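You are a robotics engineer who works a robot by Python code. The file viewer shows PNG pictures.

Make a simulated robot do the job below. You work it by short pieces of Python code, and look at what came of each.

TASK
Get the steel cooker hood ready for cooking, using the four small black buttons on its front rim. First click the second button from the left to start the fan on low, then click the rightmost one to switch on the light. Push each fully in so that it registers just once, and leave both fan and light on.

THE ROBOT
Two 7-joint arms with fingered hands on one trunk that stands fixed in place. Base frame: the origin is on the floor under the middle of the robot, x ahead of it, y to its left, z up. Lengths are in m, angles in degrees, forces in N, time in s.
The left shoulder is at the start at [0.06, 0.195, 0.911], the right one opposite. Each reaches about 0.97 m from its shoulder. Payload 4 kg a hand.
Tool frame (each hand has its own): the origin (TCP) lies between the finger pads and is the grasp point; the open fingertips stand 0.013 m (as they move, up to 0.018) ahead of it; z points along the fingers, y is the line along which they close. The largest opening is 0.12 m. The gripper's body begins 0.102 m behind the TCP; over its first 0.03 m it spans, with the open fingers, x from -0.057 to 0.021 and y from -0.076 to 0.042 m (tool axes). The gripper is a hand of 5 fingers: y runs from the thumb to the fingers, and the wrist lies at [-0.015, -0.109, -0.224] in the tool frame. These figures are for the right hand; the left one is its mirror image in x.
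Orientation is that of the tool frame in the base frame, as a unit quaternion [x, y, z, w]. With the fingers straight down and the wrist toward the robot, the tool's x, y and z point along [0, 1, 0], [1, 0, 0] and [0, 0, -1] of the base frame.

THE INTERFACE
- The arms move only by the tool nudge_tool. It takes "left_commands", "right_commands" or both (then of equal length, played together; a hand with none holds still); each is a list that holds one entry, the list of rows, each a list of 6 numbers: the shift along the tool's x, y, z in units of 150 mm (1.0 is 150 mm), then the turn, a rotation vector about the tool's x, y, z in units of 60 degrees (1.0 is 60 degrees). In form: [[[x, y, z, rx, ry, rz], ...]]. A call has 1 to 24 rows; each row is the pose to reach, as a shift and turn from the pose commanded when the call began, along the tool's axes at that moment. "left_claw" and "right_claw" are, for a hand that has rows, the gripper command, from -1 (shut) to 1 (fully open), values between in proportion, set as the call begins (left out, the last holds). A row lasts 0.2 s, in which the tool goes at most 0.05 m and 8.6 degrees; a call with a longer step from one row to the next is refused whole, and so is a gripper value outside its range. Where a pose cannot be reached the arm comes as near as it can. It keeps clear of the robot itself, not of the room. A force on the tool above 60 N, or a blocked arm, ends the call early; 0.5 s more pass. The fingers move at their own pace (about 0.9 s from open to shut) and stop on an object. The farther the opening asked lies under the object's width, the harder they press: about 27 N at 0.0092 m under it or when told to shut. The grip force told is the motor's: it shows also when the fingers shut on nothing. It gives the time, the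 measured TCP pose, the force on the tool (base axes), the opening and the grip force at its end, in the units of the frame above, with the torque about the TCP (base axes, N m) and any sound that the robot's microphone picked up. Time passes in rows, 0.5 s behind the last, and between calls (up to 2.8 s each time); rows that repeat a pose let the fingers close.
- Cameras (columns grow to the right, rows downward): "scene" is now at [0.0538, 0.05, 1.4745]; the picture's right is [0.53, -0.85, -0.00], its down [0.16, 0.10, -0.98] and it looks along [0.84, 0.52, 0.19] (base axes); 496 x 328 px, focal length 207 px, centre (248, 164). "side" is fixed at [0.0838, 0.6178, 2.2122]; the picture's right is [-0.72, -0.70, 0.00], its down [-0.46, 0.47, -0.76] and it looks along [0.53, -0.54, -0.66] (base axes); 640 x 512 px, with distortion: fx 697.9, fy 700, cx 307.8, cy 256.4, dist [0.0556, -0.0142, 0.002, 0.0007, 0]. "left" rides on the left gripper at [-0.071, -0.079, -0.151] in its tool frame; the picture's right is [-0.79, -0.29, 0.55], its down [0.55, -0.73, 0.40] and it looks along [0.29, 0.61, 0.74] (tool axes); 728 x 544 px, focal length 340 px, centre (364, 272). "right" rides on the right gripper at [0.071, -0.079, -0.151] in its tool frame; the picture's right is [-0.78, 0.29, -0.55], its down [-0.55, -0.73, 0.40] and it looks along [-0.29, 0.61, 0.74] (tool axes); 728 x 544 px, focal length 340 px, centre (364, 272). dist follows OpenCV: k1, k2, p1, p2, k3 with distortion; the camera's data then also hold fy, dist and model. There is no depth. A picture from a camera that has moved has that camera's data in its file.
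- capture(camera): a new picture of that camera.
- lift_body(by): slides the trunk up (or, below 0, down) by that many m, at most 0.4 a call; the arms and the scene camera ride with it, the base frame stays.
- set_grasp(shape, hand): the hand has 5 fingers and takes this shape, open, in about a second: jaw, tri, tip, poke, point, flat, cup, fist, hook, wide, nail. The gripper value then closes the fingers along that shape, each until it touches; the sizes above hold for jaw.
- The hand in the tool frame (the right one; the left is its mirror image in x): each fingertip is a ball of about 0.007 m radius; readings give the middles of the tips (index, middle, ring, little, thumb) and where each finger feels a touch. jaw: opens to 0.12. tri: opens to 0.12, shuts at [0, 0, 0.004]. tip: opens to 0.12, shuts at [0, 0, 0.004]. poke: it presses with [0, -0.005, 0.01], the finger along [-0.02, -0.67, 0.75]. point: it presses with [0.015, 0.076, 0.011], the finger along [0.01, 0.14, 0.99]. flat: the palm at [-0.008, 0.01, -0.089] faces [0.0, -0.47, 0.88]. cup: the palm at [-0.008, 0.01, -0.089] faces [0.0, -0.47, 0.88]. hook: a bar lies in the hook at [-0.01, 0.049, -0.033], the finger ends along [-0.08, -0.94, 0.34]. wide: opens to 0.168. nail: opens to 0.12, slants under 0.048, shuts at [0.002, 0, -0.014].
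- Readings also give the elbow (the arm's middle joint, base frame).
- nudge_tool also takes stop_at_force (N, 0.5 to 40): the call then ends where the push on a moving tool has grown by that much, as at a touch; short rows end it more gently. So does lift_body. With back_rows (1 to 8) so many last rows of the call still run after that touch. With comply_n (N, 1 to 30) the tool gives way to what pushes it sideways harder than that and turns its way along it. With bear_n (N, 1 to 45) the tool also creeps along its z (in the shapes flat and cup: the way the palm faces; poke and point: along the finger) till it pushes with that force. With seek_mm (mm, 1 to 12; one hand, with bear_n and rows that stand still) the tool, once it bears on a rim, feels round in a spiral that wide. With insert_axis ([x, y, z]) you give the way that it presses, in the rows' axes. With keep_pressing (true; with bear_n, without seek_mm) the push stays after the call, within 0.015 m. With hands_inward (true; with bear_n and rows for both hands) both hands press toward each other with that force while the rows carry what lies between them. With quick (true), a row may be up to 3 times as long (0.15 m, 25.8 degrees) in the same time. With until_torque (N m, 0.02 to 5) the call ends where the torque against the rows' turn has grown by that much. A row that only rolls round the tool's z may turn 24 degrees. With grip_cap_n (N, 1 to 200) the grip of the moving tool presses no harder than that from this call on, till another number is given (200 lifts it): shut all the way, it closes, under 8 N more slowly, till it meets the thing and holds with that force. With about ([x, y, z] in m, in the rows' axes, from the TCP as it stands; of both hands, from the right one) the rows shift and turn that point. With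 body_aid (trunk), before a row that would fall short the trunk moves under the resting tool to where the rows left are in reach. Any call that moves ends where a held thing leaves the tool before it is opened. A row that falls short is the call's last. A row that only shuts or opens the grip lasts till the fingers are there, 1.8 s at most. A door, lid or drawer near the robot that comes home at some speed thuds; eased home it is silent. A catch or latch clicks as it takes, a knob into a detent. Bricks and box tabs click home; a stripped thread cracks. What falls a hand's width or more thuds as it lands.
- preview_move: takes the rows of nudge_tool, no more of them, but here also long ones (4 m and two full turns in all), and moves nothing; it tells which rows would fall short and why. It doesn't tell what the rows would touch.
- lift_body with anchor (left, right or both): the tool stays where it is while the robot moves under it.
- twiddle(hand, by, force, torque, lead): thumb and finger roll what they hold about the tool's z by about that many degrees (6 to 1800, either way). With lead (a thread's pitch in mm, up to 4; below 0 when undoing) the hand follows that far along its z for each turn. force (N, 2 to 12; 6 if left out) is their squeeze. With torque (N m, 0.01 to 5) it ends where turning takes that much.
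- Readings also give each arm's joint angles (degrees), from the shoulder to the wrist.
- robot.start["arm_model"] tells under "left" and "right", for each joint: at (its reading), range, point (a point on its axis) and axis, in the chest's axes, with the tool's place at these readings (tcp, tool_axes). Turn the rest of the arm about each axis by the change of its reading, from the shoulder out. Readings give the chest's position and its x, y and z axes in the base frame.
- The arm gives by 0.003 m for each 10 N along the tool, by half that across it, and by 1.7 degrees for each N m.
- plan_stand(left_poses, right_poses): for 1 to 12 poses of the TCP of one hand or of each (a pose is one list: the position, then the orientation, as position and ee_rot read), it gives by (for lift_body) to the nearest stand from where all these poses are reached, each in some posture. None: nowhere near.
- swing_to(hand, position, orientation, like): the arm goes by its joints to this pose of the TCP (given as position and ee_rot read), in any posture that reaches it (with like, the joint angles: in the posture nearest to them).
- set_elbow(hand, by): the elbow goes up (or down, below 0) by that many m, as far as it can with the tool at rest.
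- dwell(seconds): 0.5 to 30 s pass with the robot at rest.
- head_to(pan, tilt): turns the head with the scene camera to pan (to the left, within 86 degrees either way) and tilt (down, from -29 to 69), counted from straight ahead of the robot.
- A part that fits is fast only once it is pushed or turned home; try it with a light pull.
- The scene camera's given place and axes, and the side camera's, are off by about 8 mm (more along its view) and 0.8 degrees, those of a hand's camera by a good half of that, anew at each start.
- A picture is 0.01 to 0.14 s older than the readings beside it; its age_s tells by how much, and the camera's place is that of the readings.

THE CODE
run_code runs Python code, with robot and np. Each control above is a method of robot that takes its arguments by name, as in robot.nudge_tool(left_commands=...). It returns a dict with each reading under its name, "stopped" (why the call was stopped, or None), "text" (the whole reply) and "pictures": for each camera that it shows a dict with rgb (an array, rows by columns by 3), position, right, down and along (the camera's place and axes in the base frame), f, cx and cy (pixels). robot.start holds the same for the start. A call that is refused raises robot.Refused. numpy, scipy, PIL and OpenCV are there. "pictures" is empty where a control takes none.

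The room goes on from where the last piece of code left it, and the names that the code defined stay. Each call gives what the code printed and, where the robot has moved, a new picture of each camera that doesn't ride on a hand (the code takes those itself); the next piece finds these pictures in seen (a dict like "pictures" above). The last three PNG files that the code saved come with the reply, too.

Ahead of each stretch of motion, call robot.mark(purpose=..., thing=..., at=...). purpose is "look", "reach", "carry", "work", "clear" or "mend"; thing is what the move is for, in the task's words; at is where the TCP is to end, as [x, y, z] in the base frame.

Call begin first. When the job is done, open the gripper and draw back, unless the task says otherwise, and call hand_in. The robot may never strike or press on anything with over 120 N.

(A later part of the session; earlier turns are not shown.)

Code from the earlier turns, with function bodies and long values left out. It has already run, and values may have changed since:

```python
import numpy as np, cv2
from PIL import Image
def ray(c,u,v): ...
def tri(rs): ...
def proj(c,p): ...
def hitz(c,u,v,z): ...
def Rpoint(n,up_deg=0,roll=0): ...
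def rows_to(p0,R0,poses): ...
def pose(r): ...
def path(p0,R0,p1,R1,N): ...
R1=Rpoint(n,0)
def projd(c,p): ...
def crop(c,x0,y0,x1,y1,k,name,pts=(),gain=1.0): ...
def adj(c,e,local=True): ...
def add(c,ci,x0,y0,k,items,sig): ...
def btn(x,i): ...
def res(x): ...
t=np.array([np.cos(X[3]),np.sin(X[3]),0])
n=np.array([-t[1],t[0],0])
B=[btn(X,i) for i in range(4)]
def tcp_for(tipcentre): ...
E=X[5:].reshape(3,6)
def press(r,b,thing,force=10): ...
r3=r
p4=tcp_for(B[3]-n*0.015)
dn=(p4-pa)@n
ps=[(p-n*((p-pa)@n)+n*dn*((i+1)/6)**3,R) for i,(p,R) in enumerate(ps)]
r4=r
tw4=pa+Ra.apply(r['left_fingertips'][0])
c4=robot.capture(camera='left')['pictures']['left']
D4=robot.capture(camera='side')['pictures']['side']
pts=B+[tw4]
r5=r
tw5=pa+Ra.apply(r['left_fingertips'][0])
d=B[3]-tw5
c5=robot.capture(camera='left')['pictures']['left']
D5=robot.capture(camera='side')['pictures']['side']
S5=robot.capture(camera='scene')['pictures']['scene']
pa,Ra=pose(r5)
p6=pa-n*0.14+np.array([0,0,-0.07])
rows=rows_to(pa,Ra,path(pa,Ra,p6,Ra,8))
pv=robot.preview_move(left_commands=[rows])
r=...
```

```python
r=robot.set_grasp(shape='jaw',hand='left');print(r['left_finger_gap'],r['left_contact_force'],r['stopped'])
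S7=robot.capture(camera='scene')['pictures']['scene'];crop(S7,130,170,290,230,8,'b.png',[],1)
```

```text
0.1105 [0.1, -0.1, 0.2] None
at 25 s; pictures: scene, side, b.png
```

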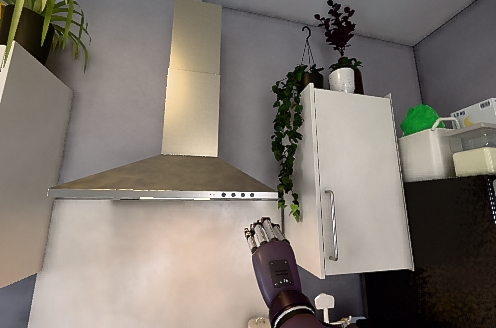

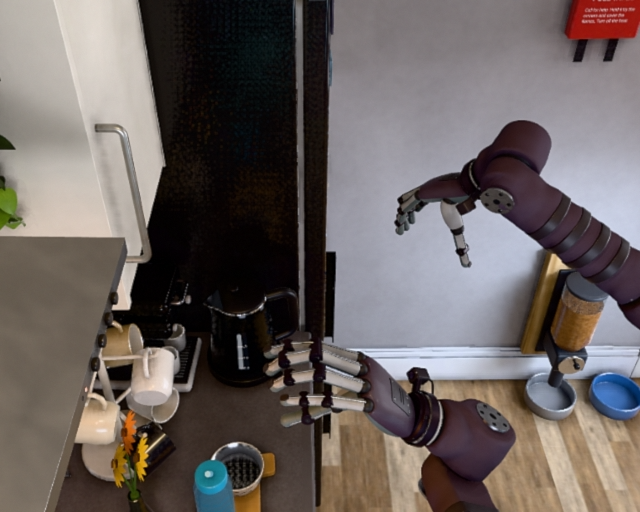

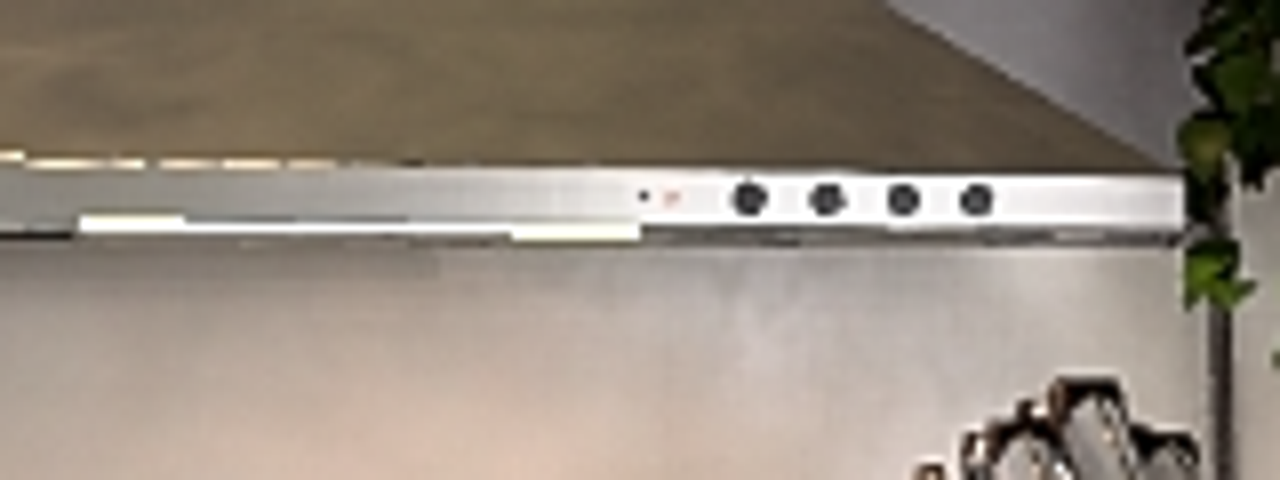

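Request:
hand_in()

```text
Handed in.
```

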